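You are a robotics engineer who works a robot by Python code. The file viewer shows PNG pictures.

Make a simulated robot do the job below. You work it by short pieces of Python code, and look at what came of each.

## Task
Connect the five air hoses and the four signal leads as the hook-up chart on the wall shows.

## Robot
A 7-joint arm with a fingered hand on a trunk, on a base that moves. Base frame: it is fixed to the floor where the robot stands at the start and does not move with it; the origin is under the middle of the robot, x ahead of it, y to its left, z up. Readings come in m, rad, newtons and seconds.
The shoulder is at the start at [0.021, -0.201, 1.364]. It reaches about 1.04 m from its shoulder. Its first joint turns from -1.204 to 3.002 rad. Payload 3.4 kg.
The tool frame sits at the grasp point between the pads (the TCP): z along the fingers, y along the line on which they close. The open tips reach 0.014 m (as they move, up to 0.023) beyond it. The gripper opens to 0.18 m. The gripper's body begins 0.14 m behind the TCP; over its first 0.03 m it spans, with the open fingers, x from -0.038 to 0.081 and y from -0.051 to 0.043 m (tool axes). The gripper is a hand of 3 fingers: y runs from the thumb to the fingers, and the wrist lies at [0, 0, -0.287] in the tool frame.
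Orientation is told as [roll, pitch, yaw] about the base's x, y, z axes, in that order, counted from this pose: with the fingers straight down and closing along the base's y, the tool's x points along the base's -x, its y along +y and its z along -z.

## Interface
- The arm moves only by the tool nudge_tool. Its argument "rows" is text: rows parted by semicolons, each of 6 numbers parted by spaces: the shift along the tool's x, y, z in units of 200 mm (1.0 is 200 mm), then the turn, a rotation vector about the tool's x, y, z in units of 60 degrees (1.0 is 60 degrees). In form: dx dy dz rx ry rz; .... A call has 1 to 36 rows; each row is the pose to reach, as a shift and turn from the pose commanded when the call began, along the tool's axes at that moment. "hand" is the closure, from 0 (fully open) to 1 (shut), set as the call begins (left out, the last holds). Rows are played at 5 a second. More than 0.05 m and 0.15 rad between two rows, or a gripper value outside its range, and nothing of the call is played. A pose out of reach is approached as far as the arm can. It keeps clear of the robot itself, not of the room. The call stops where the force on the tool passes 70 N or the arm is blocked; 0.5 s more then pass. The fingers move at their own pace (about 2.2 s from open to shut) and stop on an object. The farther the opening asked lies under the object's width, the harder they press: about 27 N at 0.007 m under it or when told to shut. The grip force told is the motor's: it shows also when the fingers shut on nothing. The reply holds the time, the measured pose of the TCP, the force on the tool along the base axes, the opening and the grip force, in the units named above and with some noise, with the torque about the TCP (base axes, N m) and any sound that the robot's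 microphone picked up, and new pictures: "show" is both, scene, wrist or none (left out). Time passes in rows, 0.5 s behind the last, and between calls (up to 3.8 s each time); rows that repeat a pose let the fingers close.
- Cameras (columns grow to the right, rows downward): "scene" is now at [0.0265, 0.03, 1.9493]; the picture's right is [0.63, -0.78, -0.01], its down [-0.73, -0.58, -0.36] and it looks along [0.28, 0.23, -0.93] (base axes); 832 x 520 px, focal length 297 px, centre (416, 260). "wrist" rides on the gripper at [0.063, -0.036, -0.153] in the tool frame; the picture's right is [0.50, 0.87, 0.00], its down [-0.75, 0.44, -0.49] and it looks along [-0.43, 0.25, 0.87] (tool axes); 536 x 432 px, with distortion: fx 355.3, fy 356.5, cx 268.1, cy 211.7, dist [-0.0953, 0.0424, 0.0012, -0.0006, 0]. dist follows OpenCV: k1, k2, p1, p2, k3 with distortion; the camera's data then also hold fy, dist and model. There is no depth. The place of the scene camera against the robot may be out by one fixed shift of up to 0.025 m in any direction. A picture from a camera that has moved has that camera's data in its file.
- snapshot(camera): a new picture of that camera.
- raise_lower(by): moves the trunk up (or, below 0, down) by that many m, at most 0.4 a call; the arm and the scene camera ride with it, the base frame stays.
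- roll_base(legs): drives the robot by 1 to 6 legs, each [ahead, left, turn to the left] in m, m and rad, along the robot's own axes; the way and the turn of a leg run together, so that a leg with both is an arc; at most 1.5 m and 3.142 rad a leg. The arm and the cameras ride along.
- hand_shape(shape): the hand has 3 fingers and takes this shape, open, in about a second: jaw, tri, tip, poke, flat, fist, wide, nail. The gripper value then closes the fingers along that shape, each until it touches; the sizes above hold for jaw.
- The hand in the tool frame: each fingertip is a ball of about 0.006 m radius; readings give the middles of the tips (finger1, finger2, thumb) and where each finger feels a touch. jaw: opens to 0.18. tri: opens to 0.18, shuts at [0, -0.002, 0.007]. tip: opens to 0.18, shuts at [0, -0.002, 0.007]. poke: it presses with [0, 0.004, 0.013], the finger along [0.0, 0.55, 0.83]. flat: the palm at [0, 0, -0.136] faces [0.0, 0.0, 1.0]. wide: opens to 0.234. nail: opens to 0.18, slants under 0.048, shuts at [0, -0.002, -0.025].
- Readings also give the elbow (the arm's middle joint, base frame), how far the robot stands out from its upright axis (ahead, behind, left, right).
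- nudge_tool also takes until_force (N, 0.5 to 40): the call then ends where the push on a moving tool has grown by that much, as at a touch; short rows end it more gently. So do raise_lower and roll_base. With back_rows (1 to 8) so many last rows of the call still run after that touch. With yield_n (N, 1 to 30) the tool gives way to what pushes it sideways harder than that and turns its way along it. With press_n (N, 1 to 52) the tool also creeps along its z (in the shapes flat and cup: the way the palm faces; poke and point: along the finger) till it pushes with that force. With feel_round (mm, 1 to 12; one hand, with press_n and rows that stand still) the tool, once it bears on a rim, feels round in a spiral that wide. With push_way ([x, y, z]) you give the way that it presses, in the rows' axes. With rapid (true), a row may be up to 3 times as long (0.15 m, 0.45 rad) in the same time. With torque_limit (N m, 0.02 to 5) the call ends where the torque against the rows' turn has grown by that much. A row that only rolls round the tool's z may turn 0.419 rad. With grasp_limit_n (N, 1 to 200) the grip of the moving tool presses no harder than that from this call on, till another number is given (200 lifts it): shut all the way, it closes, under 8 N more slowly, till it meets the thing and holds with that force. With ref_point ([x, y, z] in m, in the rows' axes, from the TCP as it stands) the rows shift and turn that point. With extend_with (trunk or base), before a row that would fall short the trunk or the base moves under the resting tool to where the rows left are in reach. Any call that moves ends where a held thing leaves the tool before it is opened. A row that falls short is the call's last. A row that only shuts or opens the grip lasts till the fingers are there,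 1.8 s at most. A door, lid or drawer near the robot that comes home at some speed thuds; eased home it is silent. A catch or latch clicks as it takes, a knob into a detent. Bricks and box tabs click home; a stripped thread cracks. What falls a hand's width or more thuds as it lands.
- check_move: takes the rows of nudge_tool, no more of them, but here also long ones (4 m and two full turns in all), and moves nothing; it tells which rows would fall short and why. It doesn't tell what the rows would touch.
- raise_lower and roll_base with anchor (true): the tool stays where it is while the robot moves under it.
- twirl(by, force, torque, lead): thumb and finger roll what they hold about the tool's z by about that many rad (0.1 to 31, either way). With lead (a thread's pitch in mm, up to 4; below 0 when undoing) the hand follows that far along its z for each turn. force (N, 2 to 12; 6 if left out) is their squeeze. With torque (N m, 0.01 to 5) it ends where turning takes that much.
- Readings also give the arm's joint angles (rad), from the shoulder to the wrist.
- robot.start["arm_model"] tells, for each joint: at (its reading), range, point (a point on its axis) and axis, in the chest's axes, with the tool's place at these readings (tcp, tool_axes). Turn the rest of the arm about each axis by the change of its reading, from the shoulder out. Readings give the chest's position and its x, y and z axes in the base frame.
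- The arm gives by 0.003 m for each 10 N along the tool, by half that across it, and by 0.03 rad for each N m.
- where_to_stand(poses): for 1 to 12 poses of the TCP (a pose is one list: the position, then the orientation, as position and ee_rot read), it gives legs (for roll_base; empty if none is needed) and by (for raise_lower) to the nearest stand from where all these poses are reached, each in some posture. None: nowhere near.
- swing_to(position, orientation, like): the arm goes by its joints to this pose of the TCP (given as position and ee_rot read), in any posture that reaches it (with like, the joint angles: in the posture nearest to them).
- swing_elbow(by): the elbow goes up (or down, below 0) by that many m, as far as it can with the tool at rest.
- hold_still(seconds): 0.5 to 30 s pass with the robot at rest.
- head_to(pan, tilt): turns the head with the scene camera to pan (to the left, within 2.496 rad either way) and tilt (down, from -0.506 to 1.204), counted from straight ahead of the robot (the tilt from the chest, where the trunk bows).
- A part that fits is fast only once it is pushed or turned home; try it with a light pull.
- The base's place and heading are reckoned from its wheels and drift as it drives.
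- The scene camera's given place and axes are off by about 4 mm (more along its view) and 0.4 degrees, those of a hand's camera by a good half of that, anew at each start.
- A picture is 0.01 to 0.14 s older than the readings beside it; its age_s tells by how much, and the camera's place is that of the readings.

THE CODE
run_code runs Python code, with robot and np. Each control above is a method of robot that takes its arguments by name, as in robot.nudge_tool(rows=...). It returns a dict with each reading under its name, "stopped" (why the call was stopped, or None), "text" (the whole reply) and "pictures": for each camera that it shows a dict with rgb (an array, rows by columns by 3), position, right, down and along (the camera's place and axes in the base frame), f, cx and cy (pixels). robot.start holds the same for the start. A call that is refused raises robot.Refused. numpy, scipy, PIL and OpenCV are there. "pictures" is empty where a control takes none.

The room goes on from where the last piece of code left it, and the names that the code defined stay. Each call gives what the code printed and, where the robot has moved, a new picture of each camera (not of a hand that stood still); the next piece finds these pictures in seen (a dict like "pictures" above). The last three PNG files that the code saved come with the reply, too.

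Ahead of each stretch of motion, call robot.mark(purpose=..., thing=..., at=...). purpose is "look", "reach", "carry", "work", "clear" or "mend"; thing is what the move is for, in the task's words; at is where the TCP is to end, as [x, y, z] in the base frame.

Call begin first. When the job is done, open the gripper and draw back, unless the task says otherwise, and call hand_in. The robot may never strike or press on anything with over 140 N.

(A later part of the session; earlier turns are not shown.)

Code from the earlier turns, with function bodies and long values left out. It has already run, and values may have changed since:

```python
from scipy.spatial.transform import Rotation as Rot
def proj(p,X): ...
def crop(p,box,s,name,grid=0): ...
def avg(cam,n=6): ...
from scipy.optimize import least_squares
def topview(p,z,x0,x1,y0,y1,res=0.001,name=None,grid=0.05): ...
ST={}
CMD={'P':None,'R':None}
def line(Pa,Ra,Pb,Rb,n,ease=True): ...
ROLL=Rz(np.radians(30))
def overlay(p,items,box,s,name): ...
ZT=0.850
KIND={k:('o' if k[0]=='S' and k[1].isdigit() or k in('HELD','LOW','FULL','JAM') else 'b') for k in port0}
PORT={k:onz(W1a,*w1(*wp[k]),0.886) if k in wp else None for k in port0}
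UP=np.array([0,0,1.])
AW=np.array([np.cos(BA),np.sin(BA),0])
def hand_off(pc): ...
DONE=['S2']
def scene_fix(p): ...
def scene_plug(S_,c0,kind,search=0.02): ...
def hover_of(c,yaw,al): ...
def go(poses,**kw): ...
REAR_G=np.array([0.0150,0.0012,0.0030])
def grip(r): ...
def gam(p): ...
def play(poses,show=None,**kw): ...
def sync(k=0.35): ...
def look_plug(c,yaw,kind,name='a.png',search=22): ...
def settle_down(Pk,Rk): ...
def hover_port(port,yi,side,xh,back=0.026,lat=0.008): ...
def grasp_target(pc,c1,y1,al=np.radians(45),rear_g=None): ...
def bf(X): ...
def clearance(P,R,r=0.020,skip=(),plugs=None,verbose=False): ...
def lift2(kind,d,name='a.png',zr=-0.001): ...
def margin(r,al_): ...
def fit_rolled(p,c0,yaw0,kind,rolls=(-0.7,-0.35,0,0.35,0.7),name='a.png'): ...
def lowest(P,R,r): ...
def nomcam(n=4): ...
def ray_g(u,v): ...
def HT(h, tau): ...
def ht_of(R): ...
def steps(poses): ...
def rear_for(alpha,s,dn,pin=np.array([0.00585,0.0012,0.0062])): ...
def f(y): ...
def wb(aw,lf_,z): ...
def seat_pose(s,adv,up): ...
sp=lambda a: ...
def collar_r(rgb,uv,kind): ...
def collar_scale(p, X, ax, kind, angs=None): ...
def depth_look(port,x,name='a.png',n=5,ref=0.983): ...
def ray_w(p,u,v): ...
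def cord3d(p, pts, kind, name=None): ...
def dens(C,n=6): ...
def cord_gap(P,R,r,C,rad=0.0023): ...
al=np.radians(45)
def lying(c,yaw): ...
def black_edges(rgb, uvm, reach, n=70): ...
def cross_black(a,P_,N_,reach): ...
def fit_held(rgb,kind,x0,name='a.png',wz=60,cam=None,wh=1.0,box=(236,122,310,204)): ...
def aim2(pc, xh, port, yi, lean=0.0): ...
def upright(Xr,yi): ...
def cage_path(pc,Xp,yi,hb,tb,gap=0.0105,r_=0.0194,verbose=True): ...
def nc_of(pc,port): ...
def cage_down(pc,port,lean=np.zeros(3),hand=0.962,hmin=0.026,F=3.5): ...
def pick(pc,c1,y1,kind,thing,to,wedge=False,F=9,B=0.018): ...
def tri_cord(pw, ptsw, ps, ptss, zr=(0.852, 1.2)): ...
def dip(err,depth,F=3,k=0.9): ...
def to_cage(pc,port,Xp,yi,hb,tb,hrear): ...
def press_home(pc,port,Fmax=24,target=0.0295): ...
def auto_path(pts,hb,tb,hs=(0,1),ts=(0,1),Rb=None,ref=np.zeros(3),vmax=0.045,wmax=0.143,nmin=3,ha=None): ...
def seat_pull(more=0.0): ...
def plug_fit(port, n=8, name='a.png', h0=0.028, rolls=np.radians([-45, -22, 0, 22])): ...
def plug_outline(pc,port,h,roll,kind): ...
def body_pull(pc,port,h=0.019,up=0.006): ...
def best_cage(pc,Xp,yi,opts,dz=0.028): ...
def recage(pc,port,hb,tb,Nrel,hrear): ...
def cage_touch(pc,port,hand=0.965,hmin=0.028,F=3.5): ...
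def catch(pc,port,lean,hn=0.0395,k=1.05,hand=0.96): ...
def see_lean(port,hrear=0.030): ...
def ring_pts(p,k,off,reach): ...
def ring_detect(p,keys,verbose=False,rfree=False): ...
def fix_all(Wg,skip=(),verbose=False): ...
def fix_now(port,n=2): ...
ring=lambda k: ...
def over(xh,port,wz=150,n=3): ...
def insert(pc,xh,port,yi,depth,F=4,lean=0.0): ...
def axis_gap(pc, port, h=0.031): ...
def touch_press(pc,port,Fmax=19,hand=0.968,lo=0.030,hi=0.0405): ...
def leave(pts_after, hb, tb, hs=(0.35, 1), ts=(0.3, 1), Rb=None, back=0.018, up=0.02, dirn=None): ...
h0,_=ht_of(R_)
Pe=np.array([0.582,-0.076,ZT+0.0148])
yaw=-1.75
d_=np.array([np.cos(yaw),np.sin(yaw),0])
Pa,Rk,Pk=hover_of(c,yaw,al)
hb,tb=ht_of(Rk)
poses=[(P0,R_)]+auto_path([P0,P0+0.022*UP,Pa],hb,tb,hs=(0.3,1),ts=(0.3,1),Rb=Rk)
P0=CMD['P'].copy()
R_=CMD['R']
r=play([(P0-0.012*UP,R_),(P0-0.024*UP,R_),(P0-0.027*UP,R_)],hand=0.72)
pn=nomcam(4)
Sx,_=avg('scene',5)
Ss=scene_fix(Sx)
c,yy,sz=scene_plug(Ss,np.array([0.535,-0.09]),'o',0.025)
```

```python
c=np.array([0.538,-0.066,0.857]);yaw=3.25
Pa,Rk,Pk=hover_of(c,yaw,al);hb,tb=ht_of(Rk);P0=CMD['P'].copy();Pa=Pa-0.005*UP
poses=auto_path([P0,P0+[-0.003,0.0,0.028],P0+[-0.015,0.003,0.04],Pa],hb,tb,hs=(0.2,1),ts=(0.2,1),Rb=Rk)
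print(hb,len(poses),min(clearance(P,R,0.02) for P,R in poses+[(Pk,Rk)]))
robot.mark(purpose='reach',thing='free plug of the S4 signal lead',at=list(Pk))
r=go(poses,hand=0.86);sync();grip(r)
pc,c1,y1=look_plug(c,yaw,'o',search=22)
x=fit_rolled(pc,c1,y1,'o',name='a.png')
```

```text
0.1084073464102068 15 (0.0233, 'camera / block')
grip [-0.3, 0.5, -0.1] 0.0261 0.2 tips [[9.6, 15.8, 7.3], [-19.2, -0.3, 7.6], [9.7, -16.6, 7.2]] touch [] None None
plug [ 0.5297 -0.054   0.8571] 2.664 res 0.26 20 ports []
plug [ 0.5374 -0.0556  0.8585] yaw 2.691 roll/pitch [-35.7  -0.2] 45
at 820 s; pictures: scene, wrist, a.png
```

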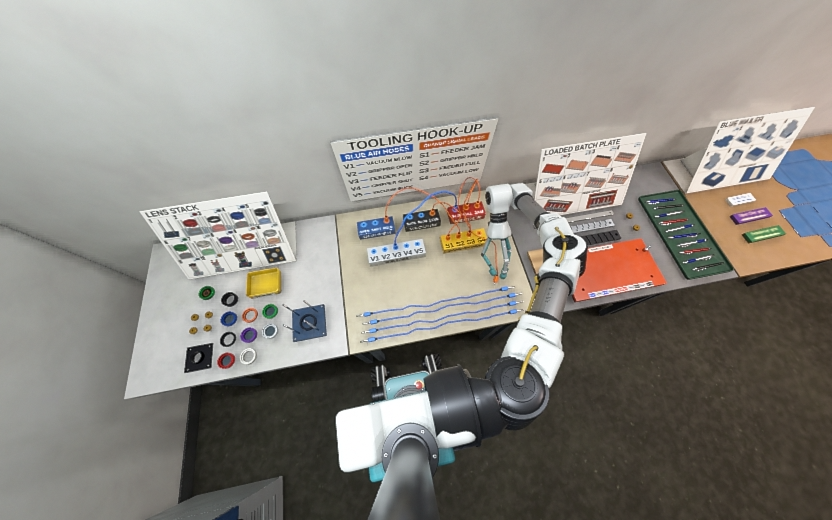

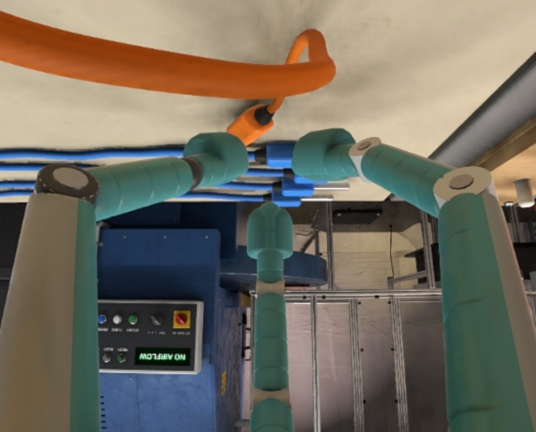

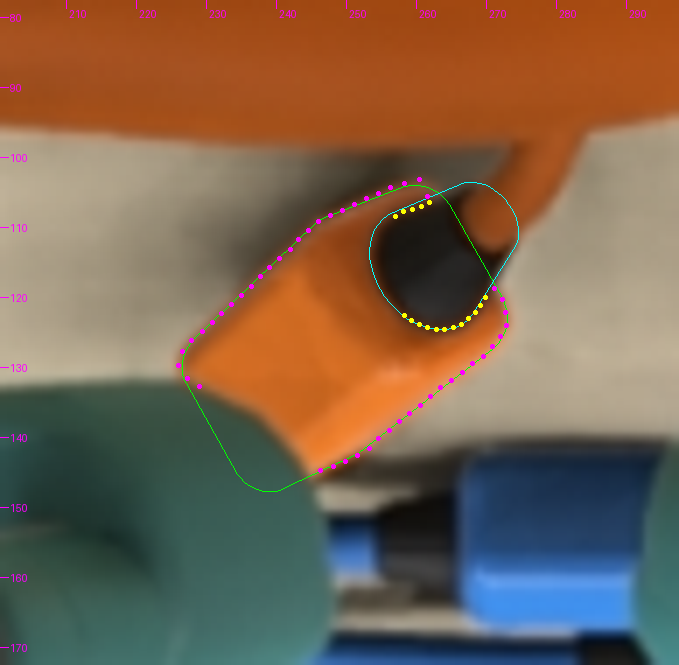

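```python
def rolled_target(pc,x,rho):
    Pk,Rk,d=grasp_target(pc,x[:3],x[3]);Q=Rot.from_rotvec(d*rho).as_matrix();C=np.r_[(x[:3]+CMD['P']-hand_off(pc)[0])[:2],ZT+0.007]
    P=C+Q@(Pk-C);R=Q@Rk;P[2]+=(min(lowest(Pk,Rk,0.0194).values())-min(lowest(P,R,0.0194).values()))/1000
    return P,R,d
Pk,Rk,d=rolled_target(pc,x,np.radians(-11));print(Pk,lowest(Pk,Rk,0.0194),lowest(Pk,Rk,0.012))
r=go(line(CMD['P'],CMD['R'],Pk+0.02*UP-0.008*d,Rk,6),hand=0.85);sync();grip(r)
pn=nomcam(4);x=fit_rolled(pn,x[:3],x[3],'o',rolls=(-0.9,-0.6,-0.3),name='a.png')
```

```text
[ 0.5432 -0.059   0.8737] {'f1': np.float64(0.0), 'f2': np.float64(26.3), 'th': np.float64(7.7)} {'f1': np.float64(3.8), 'f2': np.float64(21.2), 'th': np.float64(9.1)}
grip [-0.2, -0.7, 0.3] 0.0283 0.0 tips [[10.3, 17.0, 7.0], [-19.8, 0.1, 7.2], [10.3, -17.9, 6.8]] touch [] None None
plug [ 0.5374 -0.0528  0.8587] yaw 2.683 roll/pitch [-36.8  -1.1] 58
at 821 s; pictures: scene, wrist, a.png
```

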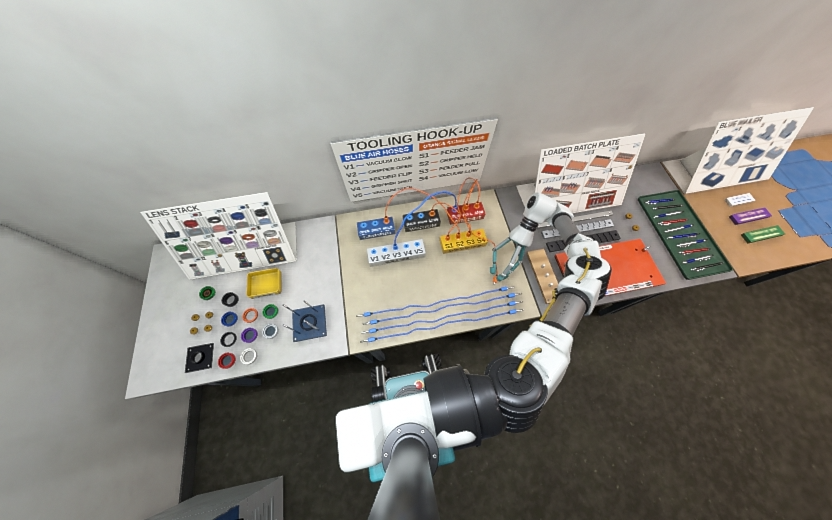

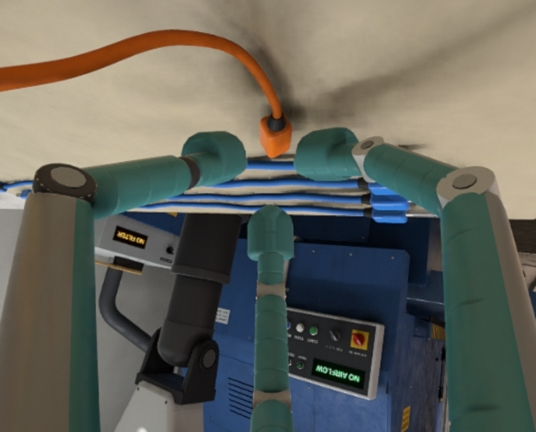

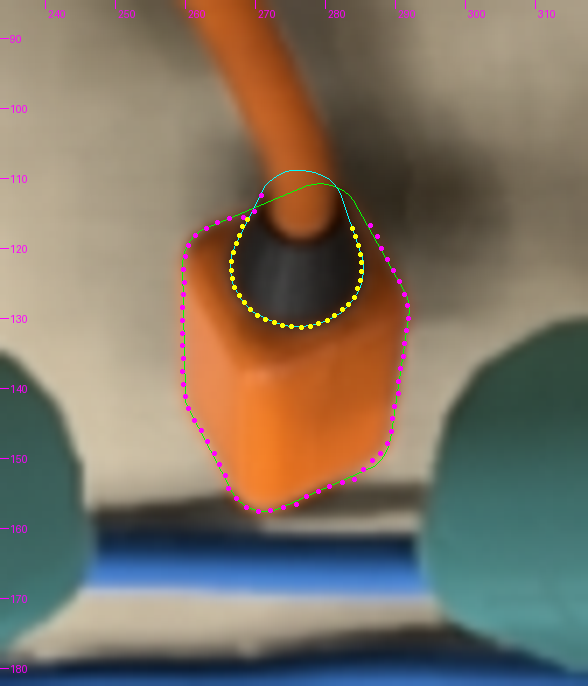

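```python
Pk,Rk,d=rolled_target(pn,x,np.radians(-11))
r,off=settle_down(Pk,Rk)
Wb,_=avg('wrist',3);xp=fit_held(Wb['rgb'],'o',np.r_[REAR_G+[0.0015,0,0.001],np.radians([45,0,-26])],'b.png',wz=150)
P0=CMD['P'].copy();G=Rk@ROLL.T
rearw=G@xp[:3];ax=d@(G@REAR_G-rearw);sh=G[:,1]*(xp[1]-0.0012)*np.array([1,1,0])-d*np.clip(ax,-0.004,0.004);print('shift',sh)
if abs(off[2])<0.004 and np.linalg.norm(sh)<0.005:
    if np.linalg.norm(sh)>0.0012: play([(P0+sh,Rk)])
    r=play([(P0+sh-h*0.0055*UP,Rk) for h in (0.5,0.85,1,1,1)],hand=0.95,grasp_limit_n=12);grip(r);print('margin',margin(r,np.radians(43)))
    Wb,_=avg('wrist',3);crop(gam(Wb),(236,122,310,204),9,'a.png',10)
```

```text
stop None of 6 off [ 0.0002 -0.0007 -0.002 ] [[0.025, 0.0121, 0.0067], None, None]
rear [0.0135 0.0004 0.0012] [ 45.4  -0.8 -25.6] tip [-0.0121 -0.0001  0.0265] res [0.27, 0.26, 0.29] 125 39 10
shift [0.0005 0.0006 0.    ]
grip [-0.9, 1.1, 3.8] 0.015 12.1 tips [[0.9, 9.6, 6.4], [-11.8, -1.3, 6.6], [6.3, -10.7, 6.2]] touch [[1.3, 6.2, 6.9], [-10.4, 2.4, 11.6], [6.5, -7.5, 7.2]] None None
margin 7.4
at 825 s; pictures: scene, wrist, b.png, a.png
```

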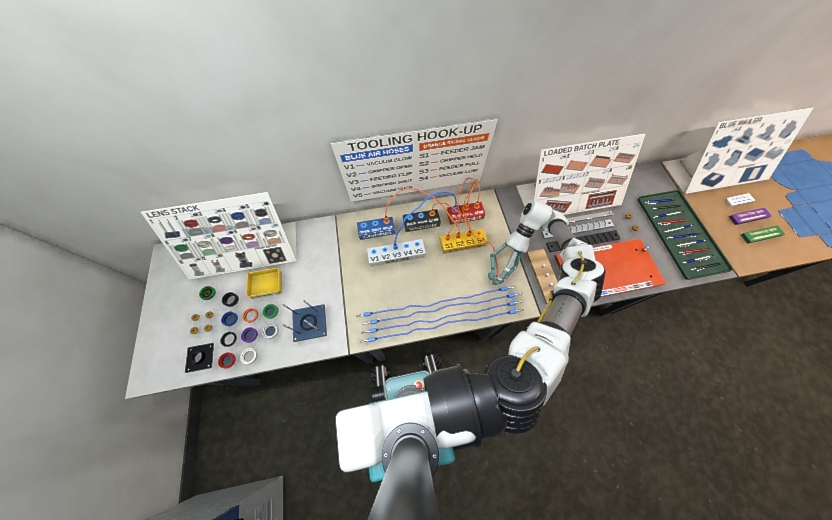

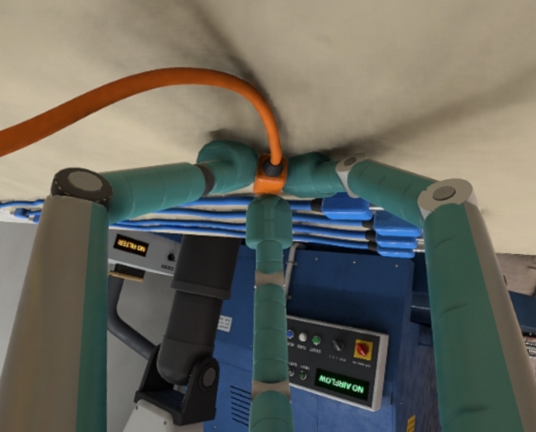

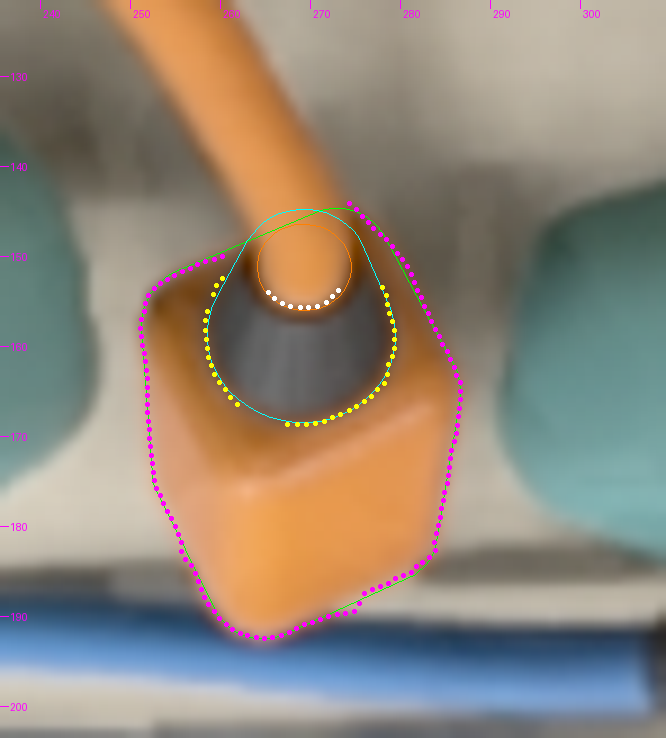

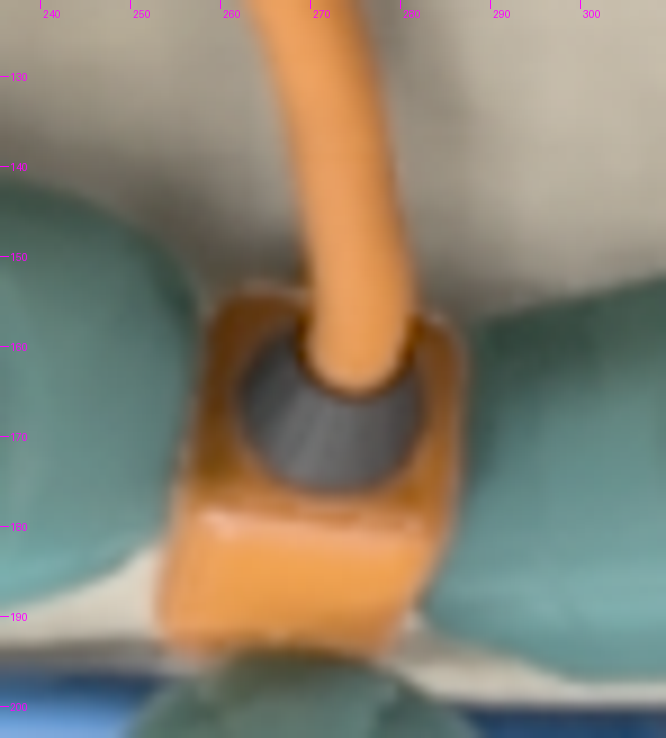

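```python
robot.mark(purpose='carry',thing='S4 signal lead plug to S4',at=list(PORT['S4']+0.03*UP))
xh,Wb=lift2('o',d,None);xh=fit_held(Wb['rgb'],'o',np.r_[xh[:3],xh[3],np.radians([-4,7])],'c.png',wz=150);print('margin',margin(ST['r'],xh[3]))
port='S4';yi=0.65
Ph,Rh,Pin=hover_port(port,yi,1,xh,back=0.022,lat=0.0);hb,tb=ht_of(Rh)
Pw=Ph+np.array([-0.012,-0.012,0.03]);P0=CMD['P'].copy()
poses=auto_path([P0,P0+[0.025,-0.008,0.055],[0.64,-0.068,0.985],Pw],hb,tb,hs=(0.1,0.9),ts=(0.05,0.9),Rb=Rh,vmax=0.035,wmax=0.13)
print(len(poses),Pw)
r=go(poses);sync();grip(r)
pc,xh1,err=over(xh,port)
Sx,_=avg('scene',4);crop(gam(Sx),(415,170,535,280),8,'b.png',10)
```

```text
grip [-0.2, 0.1, 0.0] 0.0137 8.4 tips [[3.3, 9.5, 6.1], [-12.2, 0.3, 6.4], [7.2, -11.1, 7.8]] touch [[2.9, 6.5, 6.3], [-9.7, 2.5, 12.6], [6.2, -8.3, 6.4]] None None
held [ 0.0121  0.0006 -0.0009] [45.2 -2.3  4.2] [-0.0134 -0.0008  0.0245] [np.float64(0.21044664942627378), 49, 34]
rear [0.0118 0.0007 0.0001] [46.2 -2.4  5.3] tip [-0.0142 -0.0008  0.025 ] res [0.57, 0.32, 0.44] 44 27 10
margin 5.4
23 [ 0.6977 -0.0444  0.9652]
grip [-0.8, -0.2, -0.6] 0.0145 7.9 tips [[3.3, 9.5, 6.1], [-11.3, -1.0, 6.1], [7.2, -11.1, 7.8]] touch [[3.4, 5.4, 5.7], [-9.2, 1.4, 11.7], [5.5, -7.9, 6.7]] None None
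rear [ 0.0123  0.0006 -0.0003] [44.4 -3.7  3.8] tip [-0.0128 -0.0017  0.0253] res [0.38, 0.14, 0.15] 46 45 10
['S1', 'S2', 'S3', 'FULL', 'JAM'] tip [-0.0294 -0.0222  0.0462] rear [-0.0298 -0.0236  0.0822]
at 833 s; pictures: scene, wrist, c.png, a.png, b.png
```

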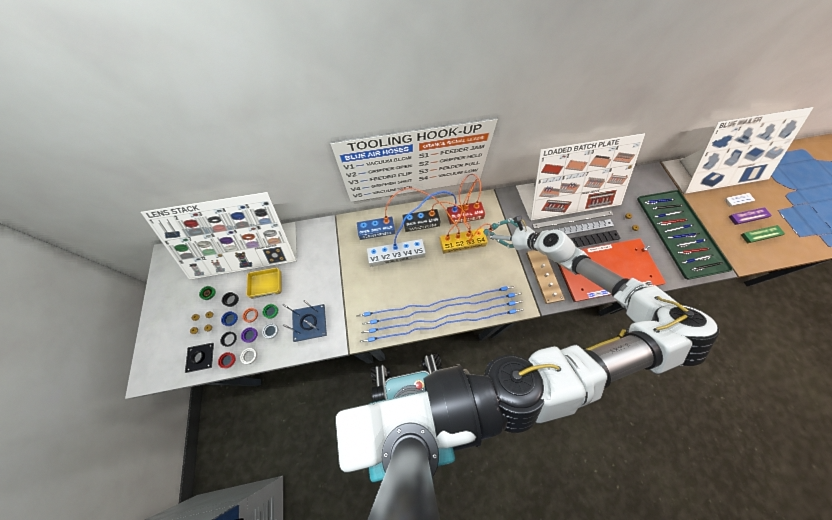

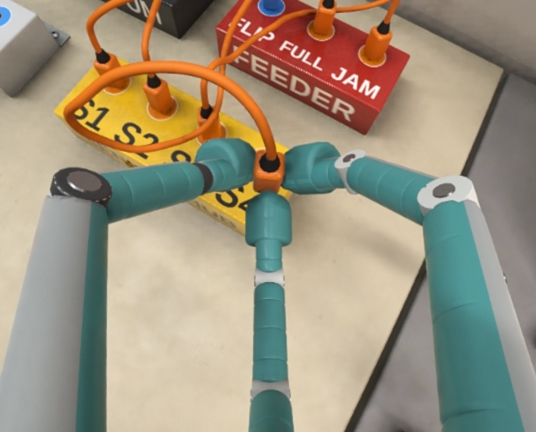

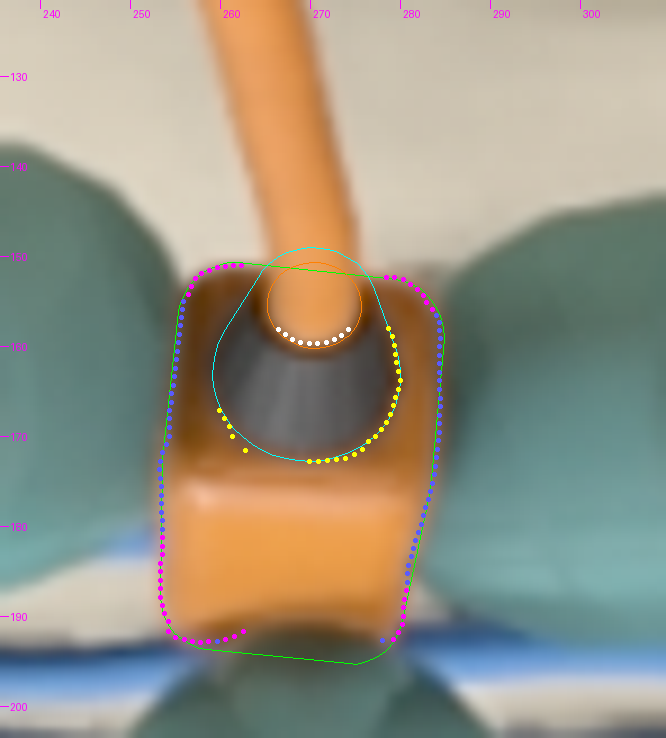

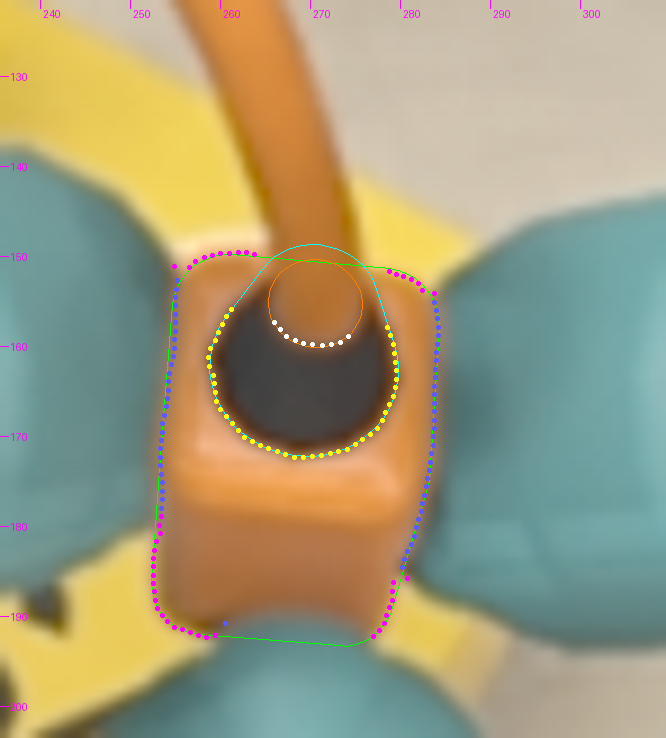

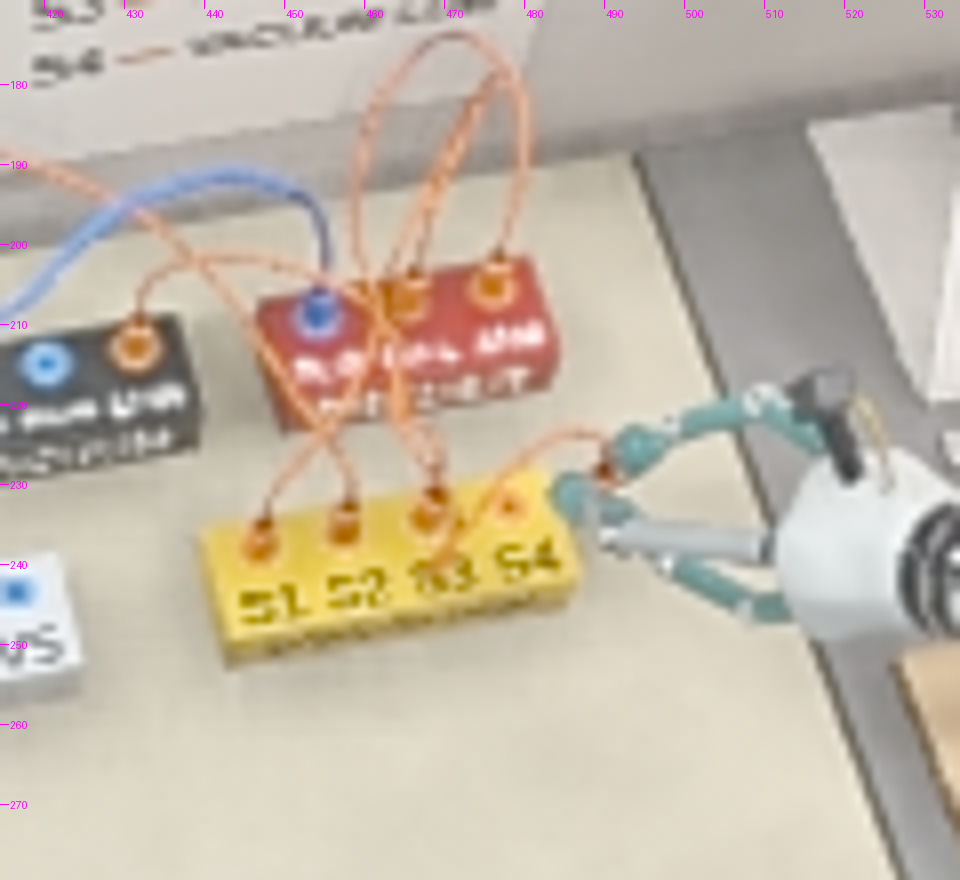

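```python
pc,xh,r=insert(pc,xh1,port,yi,0.014)
```

```text
grip [-0.3, -0.4, 0.7] 0.0142 9.1 tips [[3.3, 9.5, 6.1], [-10.5, -1.6, 6.3], [7.2, -11.1, 7.8]] touch [[3.3, 6.2, 6.0], [-9.0, 2.0, 12.2], [6.4, -8.5, 6.7]] None None
rear [ 0.0123  0.0006 -0.0008] [45.4 -4.1  4.1] tip [-0.0133 -0.002   0.0244] res [0.47, 0.14, 0.08] 22 46 10
['S1', 'S2', 'FULL', 'JAM'] collar [ 0.4 -0.1] err [-0.0007 -0.0004  0.0059]
grip [0.5, -0.5, -2.2] 0.0152 11.8 tips [[3.1, 9.5, 6.8], [-10.0, -0.6, 6.0], [7.2, -11.1, 7.8]] touch [[4.0, 6.2, 6.2], [-9.7, 2.2, 11.2], [5.6, -8.0, 5.6]] stopped in row 7: the force on the tool changed by as much as was asked; the commanded pose now lies on the row's line, as far along as the tool got None
depth 0.0052 lat [-0.0002 -0.0006]
collar [-1.2 -0.4]
[ 0.0123  0.0008 -0.0003] [44.5 -4.3  3.8] tip [-0.0001  0.0001 -0.0074]
at 836 s; pictures: scene, wrist, a.png, b.png
```

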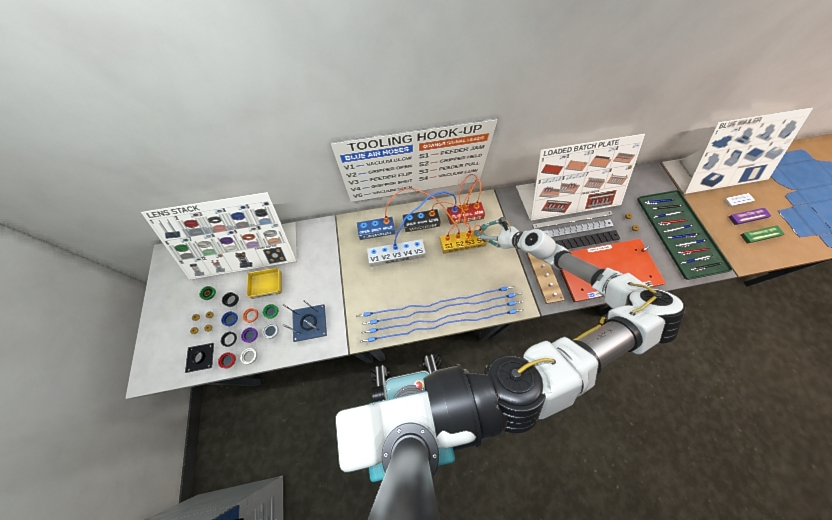

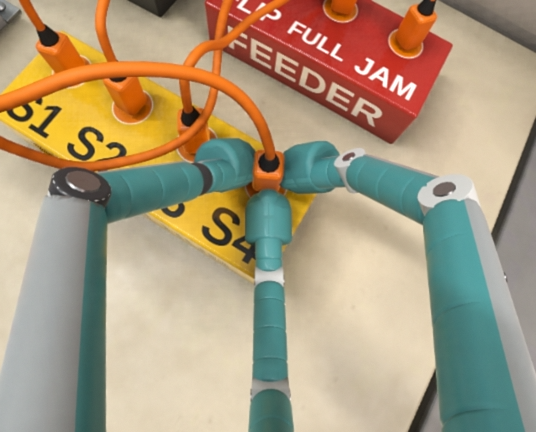

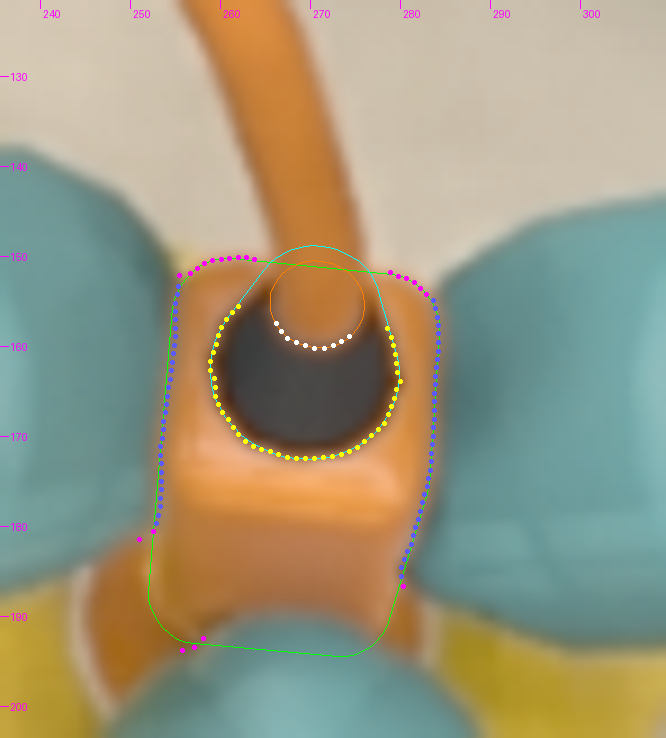

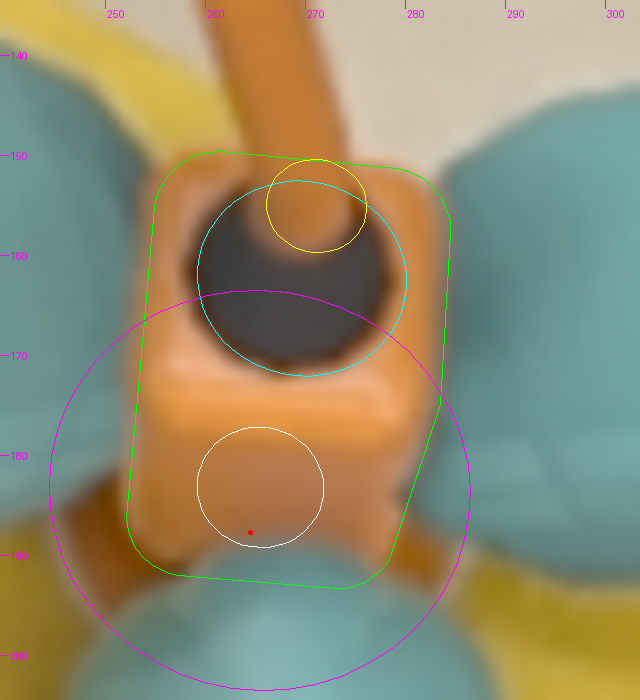

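```python
Xp=PORT[port]+np.array([0.0005,0.002,0.030])
hb,tb=best_cage(pc,Xp,yi,[(0.45,3),(0.45,6)])
pc,lean=to_cage(pc,port,Xp,yi,hb,tb,0.031)
```

```text
cage 0.45 3
8 every row is in reach [0.0011, 0.0013, 0.0021, 0.0032, 0.0042, 0.0058, 0.0078, 0.009] (-0.0051, 'f2 thimble / block')
grip [-0.5, 0.0, 0.6] 0.0268 0.1 tips [[8.1, 16.7, 6.7], [-19.0, 0.5, 7.3], [9.7, -16.9, 6.8]] touch [] None None
['S2', 'S4'] lean [0.0022 0.0013 0.    ] NC [0.0001 0.0019 0.0403]
at 840 s; pictures: scene, wrist, a.png
```

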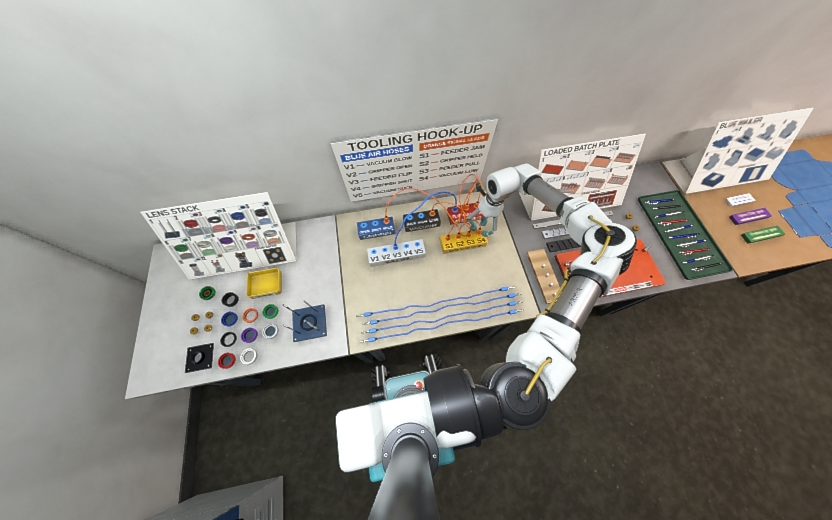

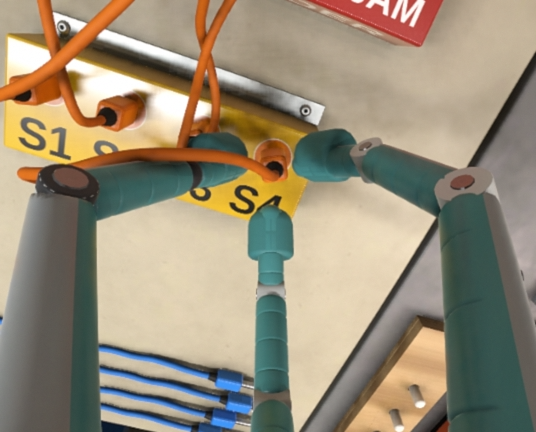

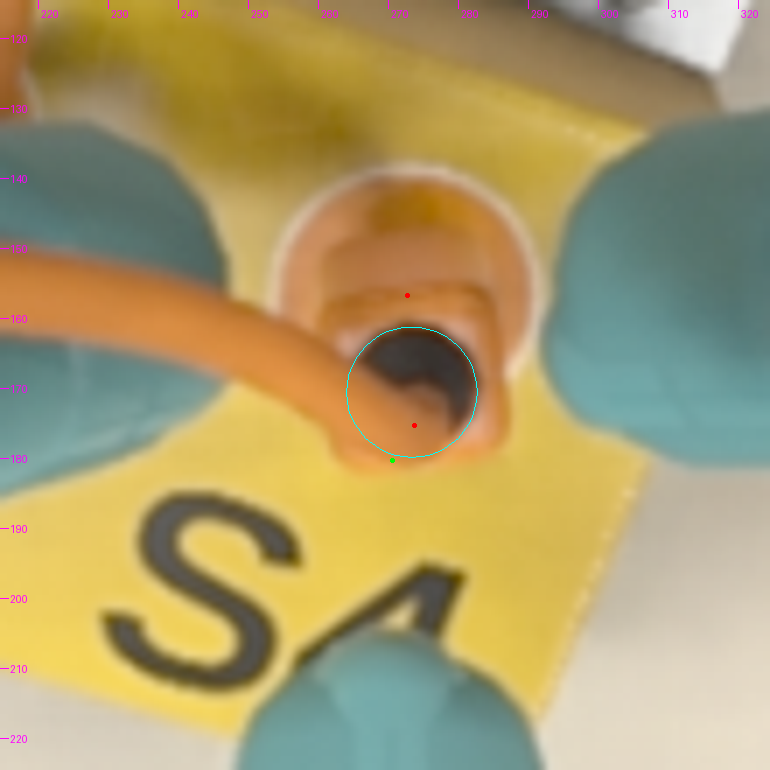

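```python
def touch_press(pc,port,Fmax=19,hand=0.968,lo=0.030,hi=0.0405):
    e=nc_of(pc,port);R_=CMD['R'];P1=CMD['P']-np.r_[e[:2],0]*0.6
    r=play([(P1-h*UP,R_) for h in np.arange(0.002,e[2]-lo+0.004,0.003)],until_force=3.5,hand=hand,grasp_limit_n=8);grip(r)
    if r['stopped']: CMD['P'],CMD['R']=np.r_[P1[:2],ST['P'][2]],R_
    pc,o=fix_now(port,3);e=nc_of(pc,port);hr=0.031 if KIND[port]=='o' else e[2]-0.007;print(list(o),'NC',e)
    overlay(gam(pc),[('pts',proj(pc,PORT[port]+np.outer([0,hr],UP)),(255,0,0))],(235,125,305,205),7,'a.png')
    if lo<e[2]<hi: return press_home(pc,port,Fmax=Fmax)
    print('not pressed')
pc=catch(pc,port,lean,k=1.3,hand=0.965)
r=touch_press(pc,port,Fmax=16)
```

```text
grip [0.8, 0.3, 0.4] 0.0079 3.5 tips [[3.8, 6.9, 6.2], [-7.5, -0.5, 6.5], [4.2, -6.6, 5.6]] touch [[2.4, 2.8, 9.1], [-2.5, -0.3, 8.5], [0.9, -2.3, 8.2]] None None
grip [0.5, 0.4, -0.6] 0.0075 4.1 tips [[3.8, 6.9, 6.2], [-7.5, -0.5, 6.5], [4.2, -6.6, 5.6]] touch [[2.6, 1.6, 8.7], [-1.8, 0.8, 7.9], [2.0, -2.4, 8.3]] None None
['S2', 'S4'] [-0.0006 -0.0001  0.04  ]
grip [0.3, 0.1, 1.2] 0.0039 1.2 tips [[5.1, 6.4, 6.7], [-7.0, -0.6, 7.0], [3.6, -7.3, 7.0]] touch [[2.2, 2.6, 8.9], [-0.8, 0.7, 9.9], [1.8, -2.8, 9.3]] stopped in row 4: the force on the tool changed by as much as was asked; the commanded pose now lies on the row's line, as far along as the tool got None
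['S2', 'S4'] NC [-0.0011 -0.0004  0.0394]
0.009 NC [-1.6  0.3 36.3] [-0.7, -0.1, 10.0] None None
0.015 NC [-1.5  0.5 31.1] [-1.4, 0.4, 11.6] snap None
grip [-1.4, 0.4, 11.6] 0.0041 0.7 tips [[4.8, 7.4, 6.8], [-5.9, 0.9, 5.7], [4.6, -7.0, 8.3]] touch [[3.6, 2.9, 9.4], [-3.6, -0.9, 12.1], [5.5, -5.8, 11.0]] None snap
['S1', 'S2', 'S3', 'S4'] NC [ 0.0002 -0.0001  0.0316]
at 846 s; pictures: scene, wrist, c.png, a.png, b.png
```

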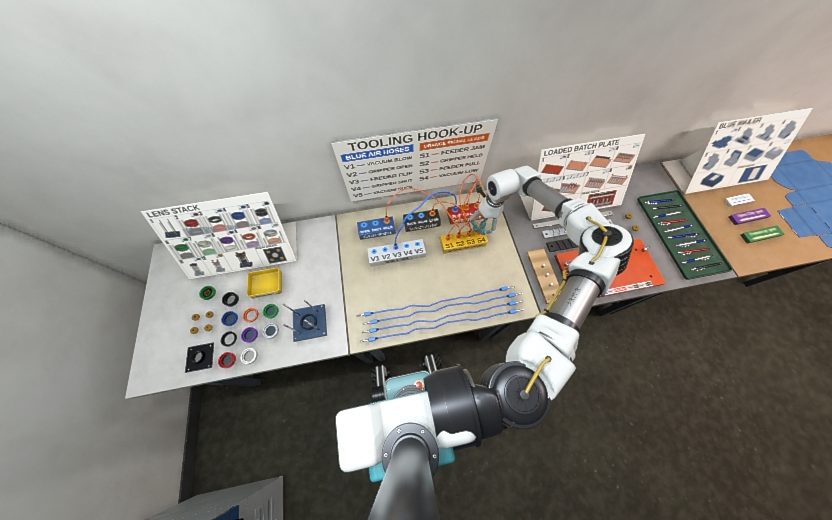

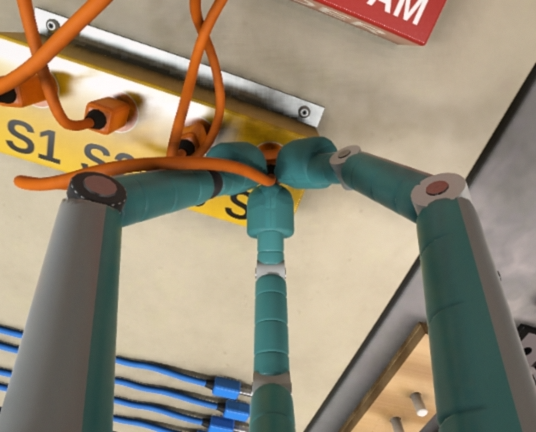

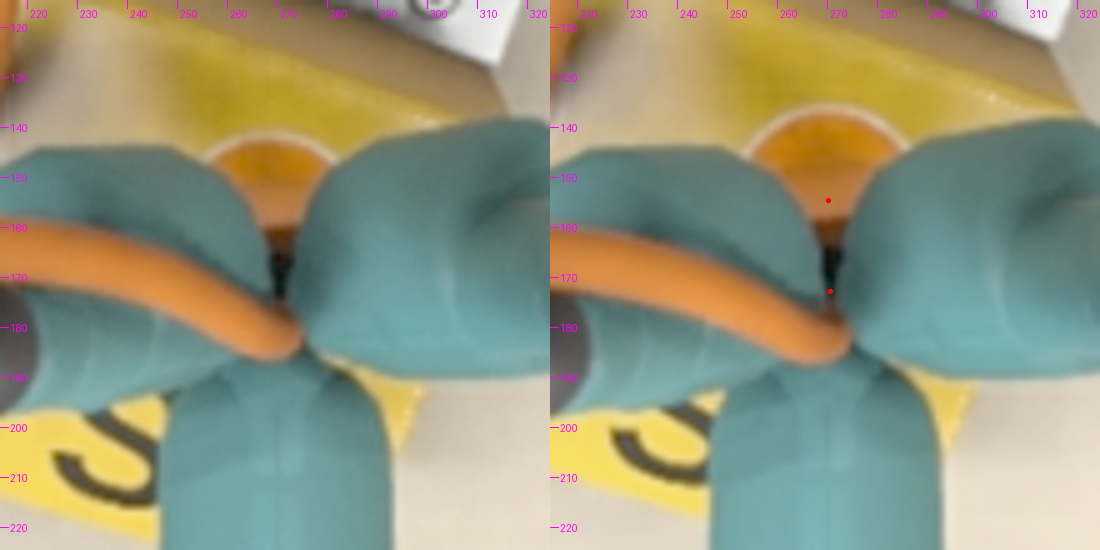

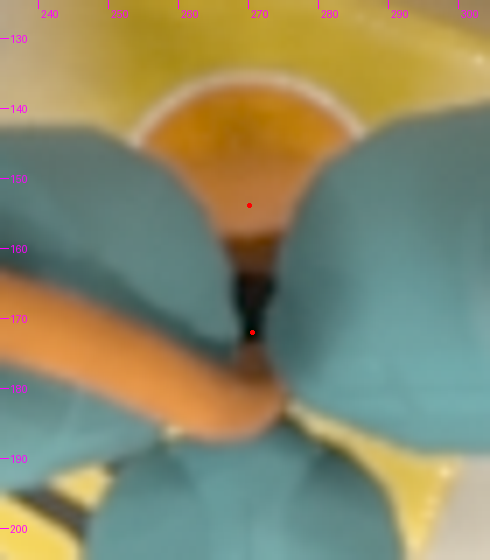

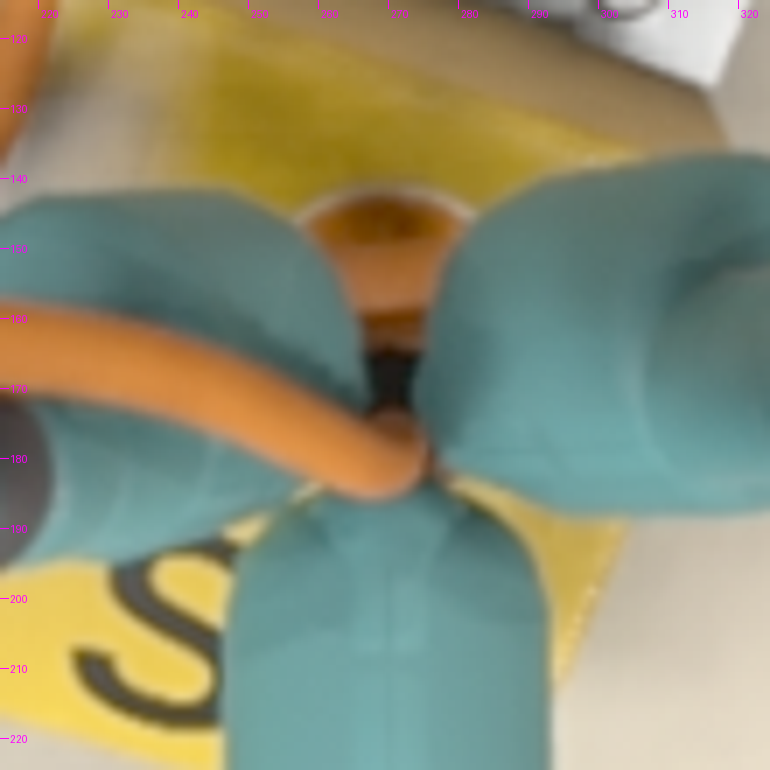

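```python
DONE.append('S4')
Pe=np.array([0.585,-0.045,0.99])
robot.mark(purpose='clear',thing='signal lead plug in S4',at=Pe.tolist())
poses=leave([[0.665,-0.055,0.975],Pe],0.45,np.radians(10))
r=go(poses,hand=0.86,grasp_limit_n=9);sync();grip(r)
Sx,_=avg('scene',12);Ss=scene_fix(Sx);print(Ss.get('n'),Ss.get('fix'));crop(gam(Sx),(350,170,490,270),10,'b.png',5)
```

```text
grip [0.1, -0.3, 0.2] 0.0258 0.0 tips [[8.8, 17.2, 6.9], [-18.1, -0.3, 7.2], [9.0, -15.6, 6.9]] touch [] None None
8 [-0.0067 -0.0021  0.0004 -0.0007  0.0009 -0.0019]
at 851 s; pictures: scene, wrist, b.png
```

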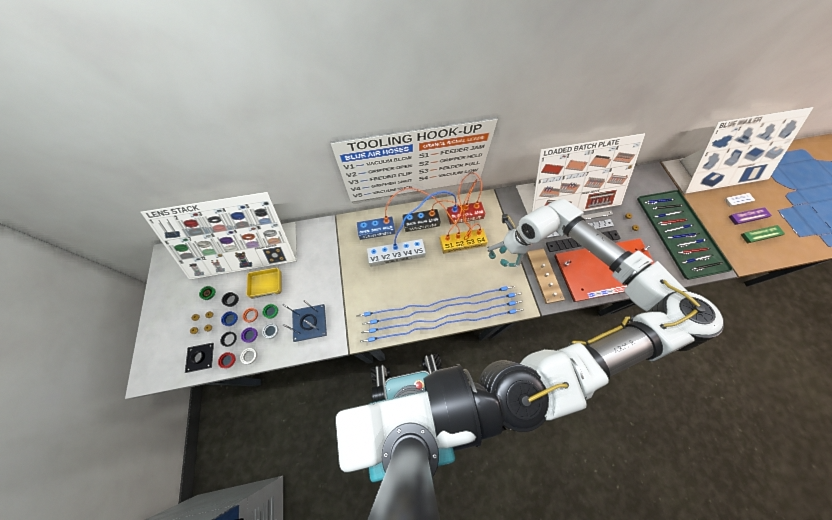

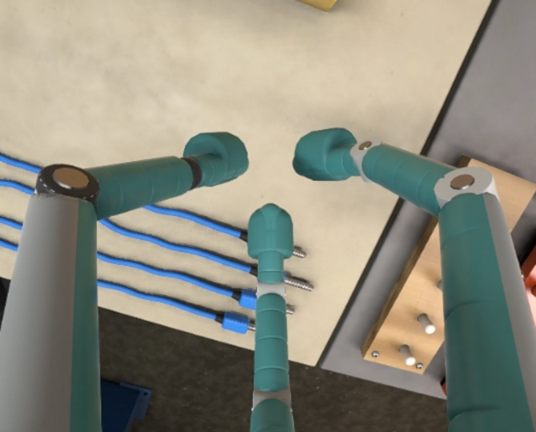

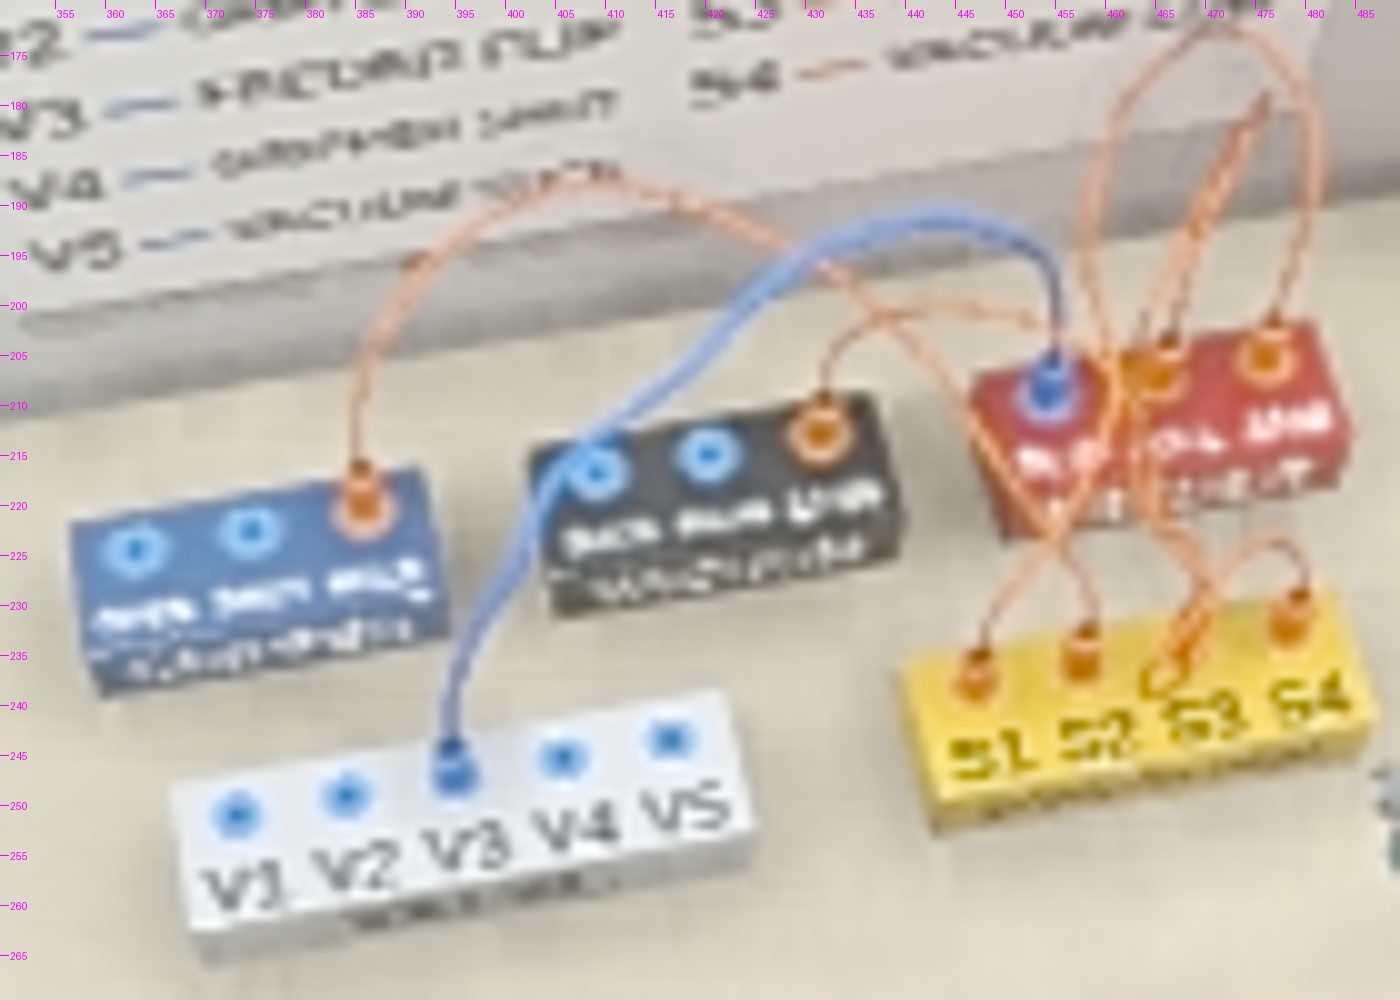

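```python
def arch3d(S,A,B,trace,L=0.493,lean=0.0,N=26,hA=0.034,hB=0.034):
    a,b=PORT[A]+hA*UP,PORT[B]+hB*UP;Q=dens(np.array(trace,float),12);t=np.linspace(0,1,N+1)
    H=np.sqrt(max((L/2)**2-(np.linalg.norm(b-a)/2)**2,0.001))*0.85
    X0=a+np.outer((1-np.cos(np.pi*t))/2,b-a)+np.outer(np.sin(np.pi*t),H*(np.cos(lean)*UP+np.sin(lean)*AW));l=L/N
    def f(x):
        X=np.r_[[a],x.reshape(-1,3),[b]];U=proj(S,X);D=np.linalg.norm(U[:,None]-Q[None],axis=2)
        seg=np.diff(X,axis=0);T=np.r_[[UP*l],seg,[-UP*l]]/l
        Dm=np.linalg.norm(dens(U,4)[:,None]-np.array(trace)[None],axis=2).min(0)
        return np.r_[D.min(1)/0.5,Dm/0.7,(np.linalg.norm(seg,axis=1)-l)/0.0002,(np.diff(T,axis=0)/0.1).ravel()]
    s=least_squares(f,X0[1:-1].ravel(),x_scale=1e-3,max_nfev=60);return np.r_[[a],s.x.reshape(-1,3),[b]],s.cost
T3=[(394.5,244),(395,237),(398,230),(401.5,224),(404,217),(408,213),(414,209),(420,204),(425,199),(430,195),(437,192),(443,191.2),(449,192.6),(453.5,195),(455.2,199),(455,205)]
T2=[(459,233),(457.5,227),(453,220.5),(447,211.5),(441,204),(434,197.5),(427,193),(419,189.8),(409,187.3),(403,188.3),(396,192.5),(390,198),(386.7,204),(385.2,211),(385.3,216.5)]
ARCH={}
for nm,A,B,T in (('V3','V3','FLIP',T3),('S2','S2','HELD',T2)):
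    res=[arch3d(Ss,A,B,T,lean=le) for le in (0.0,0.6)];print(nm,[round(c_,1) for X,c_ in res])
    for X,c_ in res: print((np.array([bf(p)-[0,0,0.8917] for p in X[::2]])*1000).round().astype(int).tolist())
    ARCH[nm]=min(res,key=lambda z:z[1])[0]
```

```text
V3 [np.float64(27.8), np.float64(30.4)]
[[-130, 178, 34], [-127, 173, 71], [-119, 160, 106], [-109, 142, 138], [-95, 120, 166], [-84, 89, 184], [-68, 56, 194], [-48, 24, 196], [-33, -9, 186], [-23, -40, 167], [-15, -65, 140], [-7, -83, 107], [-2, -94, 72], [0, -99, 34]]
[[-130, 178, 34], [-125, 172, 71], [-117, 159, 105], [-106, 141, 137], [-94, 119, 166], [-85, 88, 186], [-70, 56, 199], [-50, 24, 199], [-32, -6, 185], [-17, -33, 163], [-7, -58, 136], [0, -80, 107], [1, -94, 72], [0, -99, 34]]
S2 [np.float64(31.8), np.float64(30.5)]
[[-130, -80, 34], [-128, -72, 71], [-120, -56, 104], [-102, -38, 133], [-78, -19, 155], [-52, 3, 171], [-26, 30, 179], [-4, 60, 181], [13, 93, 177], [20, 127, 161], [18, 156, 137], [11, 178, 106], [4, 190, 71], [0, 195, 34]]
[[-130, -80, 34], [-122, -71, 70], [-107, -54, 100], [-89, -36, 128], [-68, -16, 153], [-47, 8, 174], [-28, 37, 188], [-9, 69, 194], [5, 104, 189], [11, 135, 168], [12, 160, 140], [10, 178, 107], [5, 190, 71], [0, 195, 34]]
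at 851 s; pictures: none, as the robot has not moved
```

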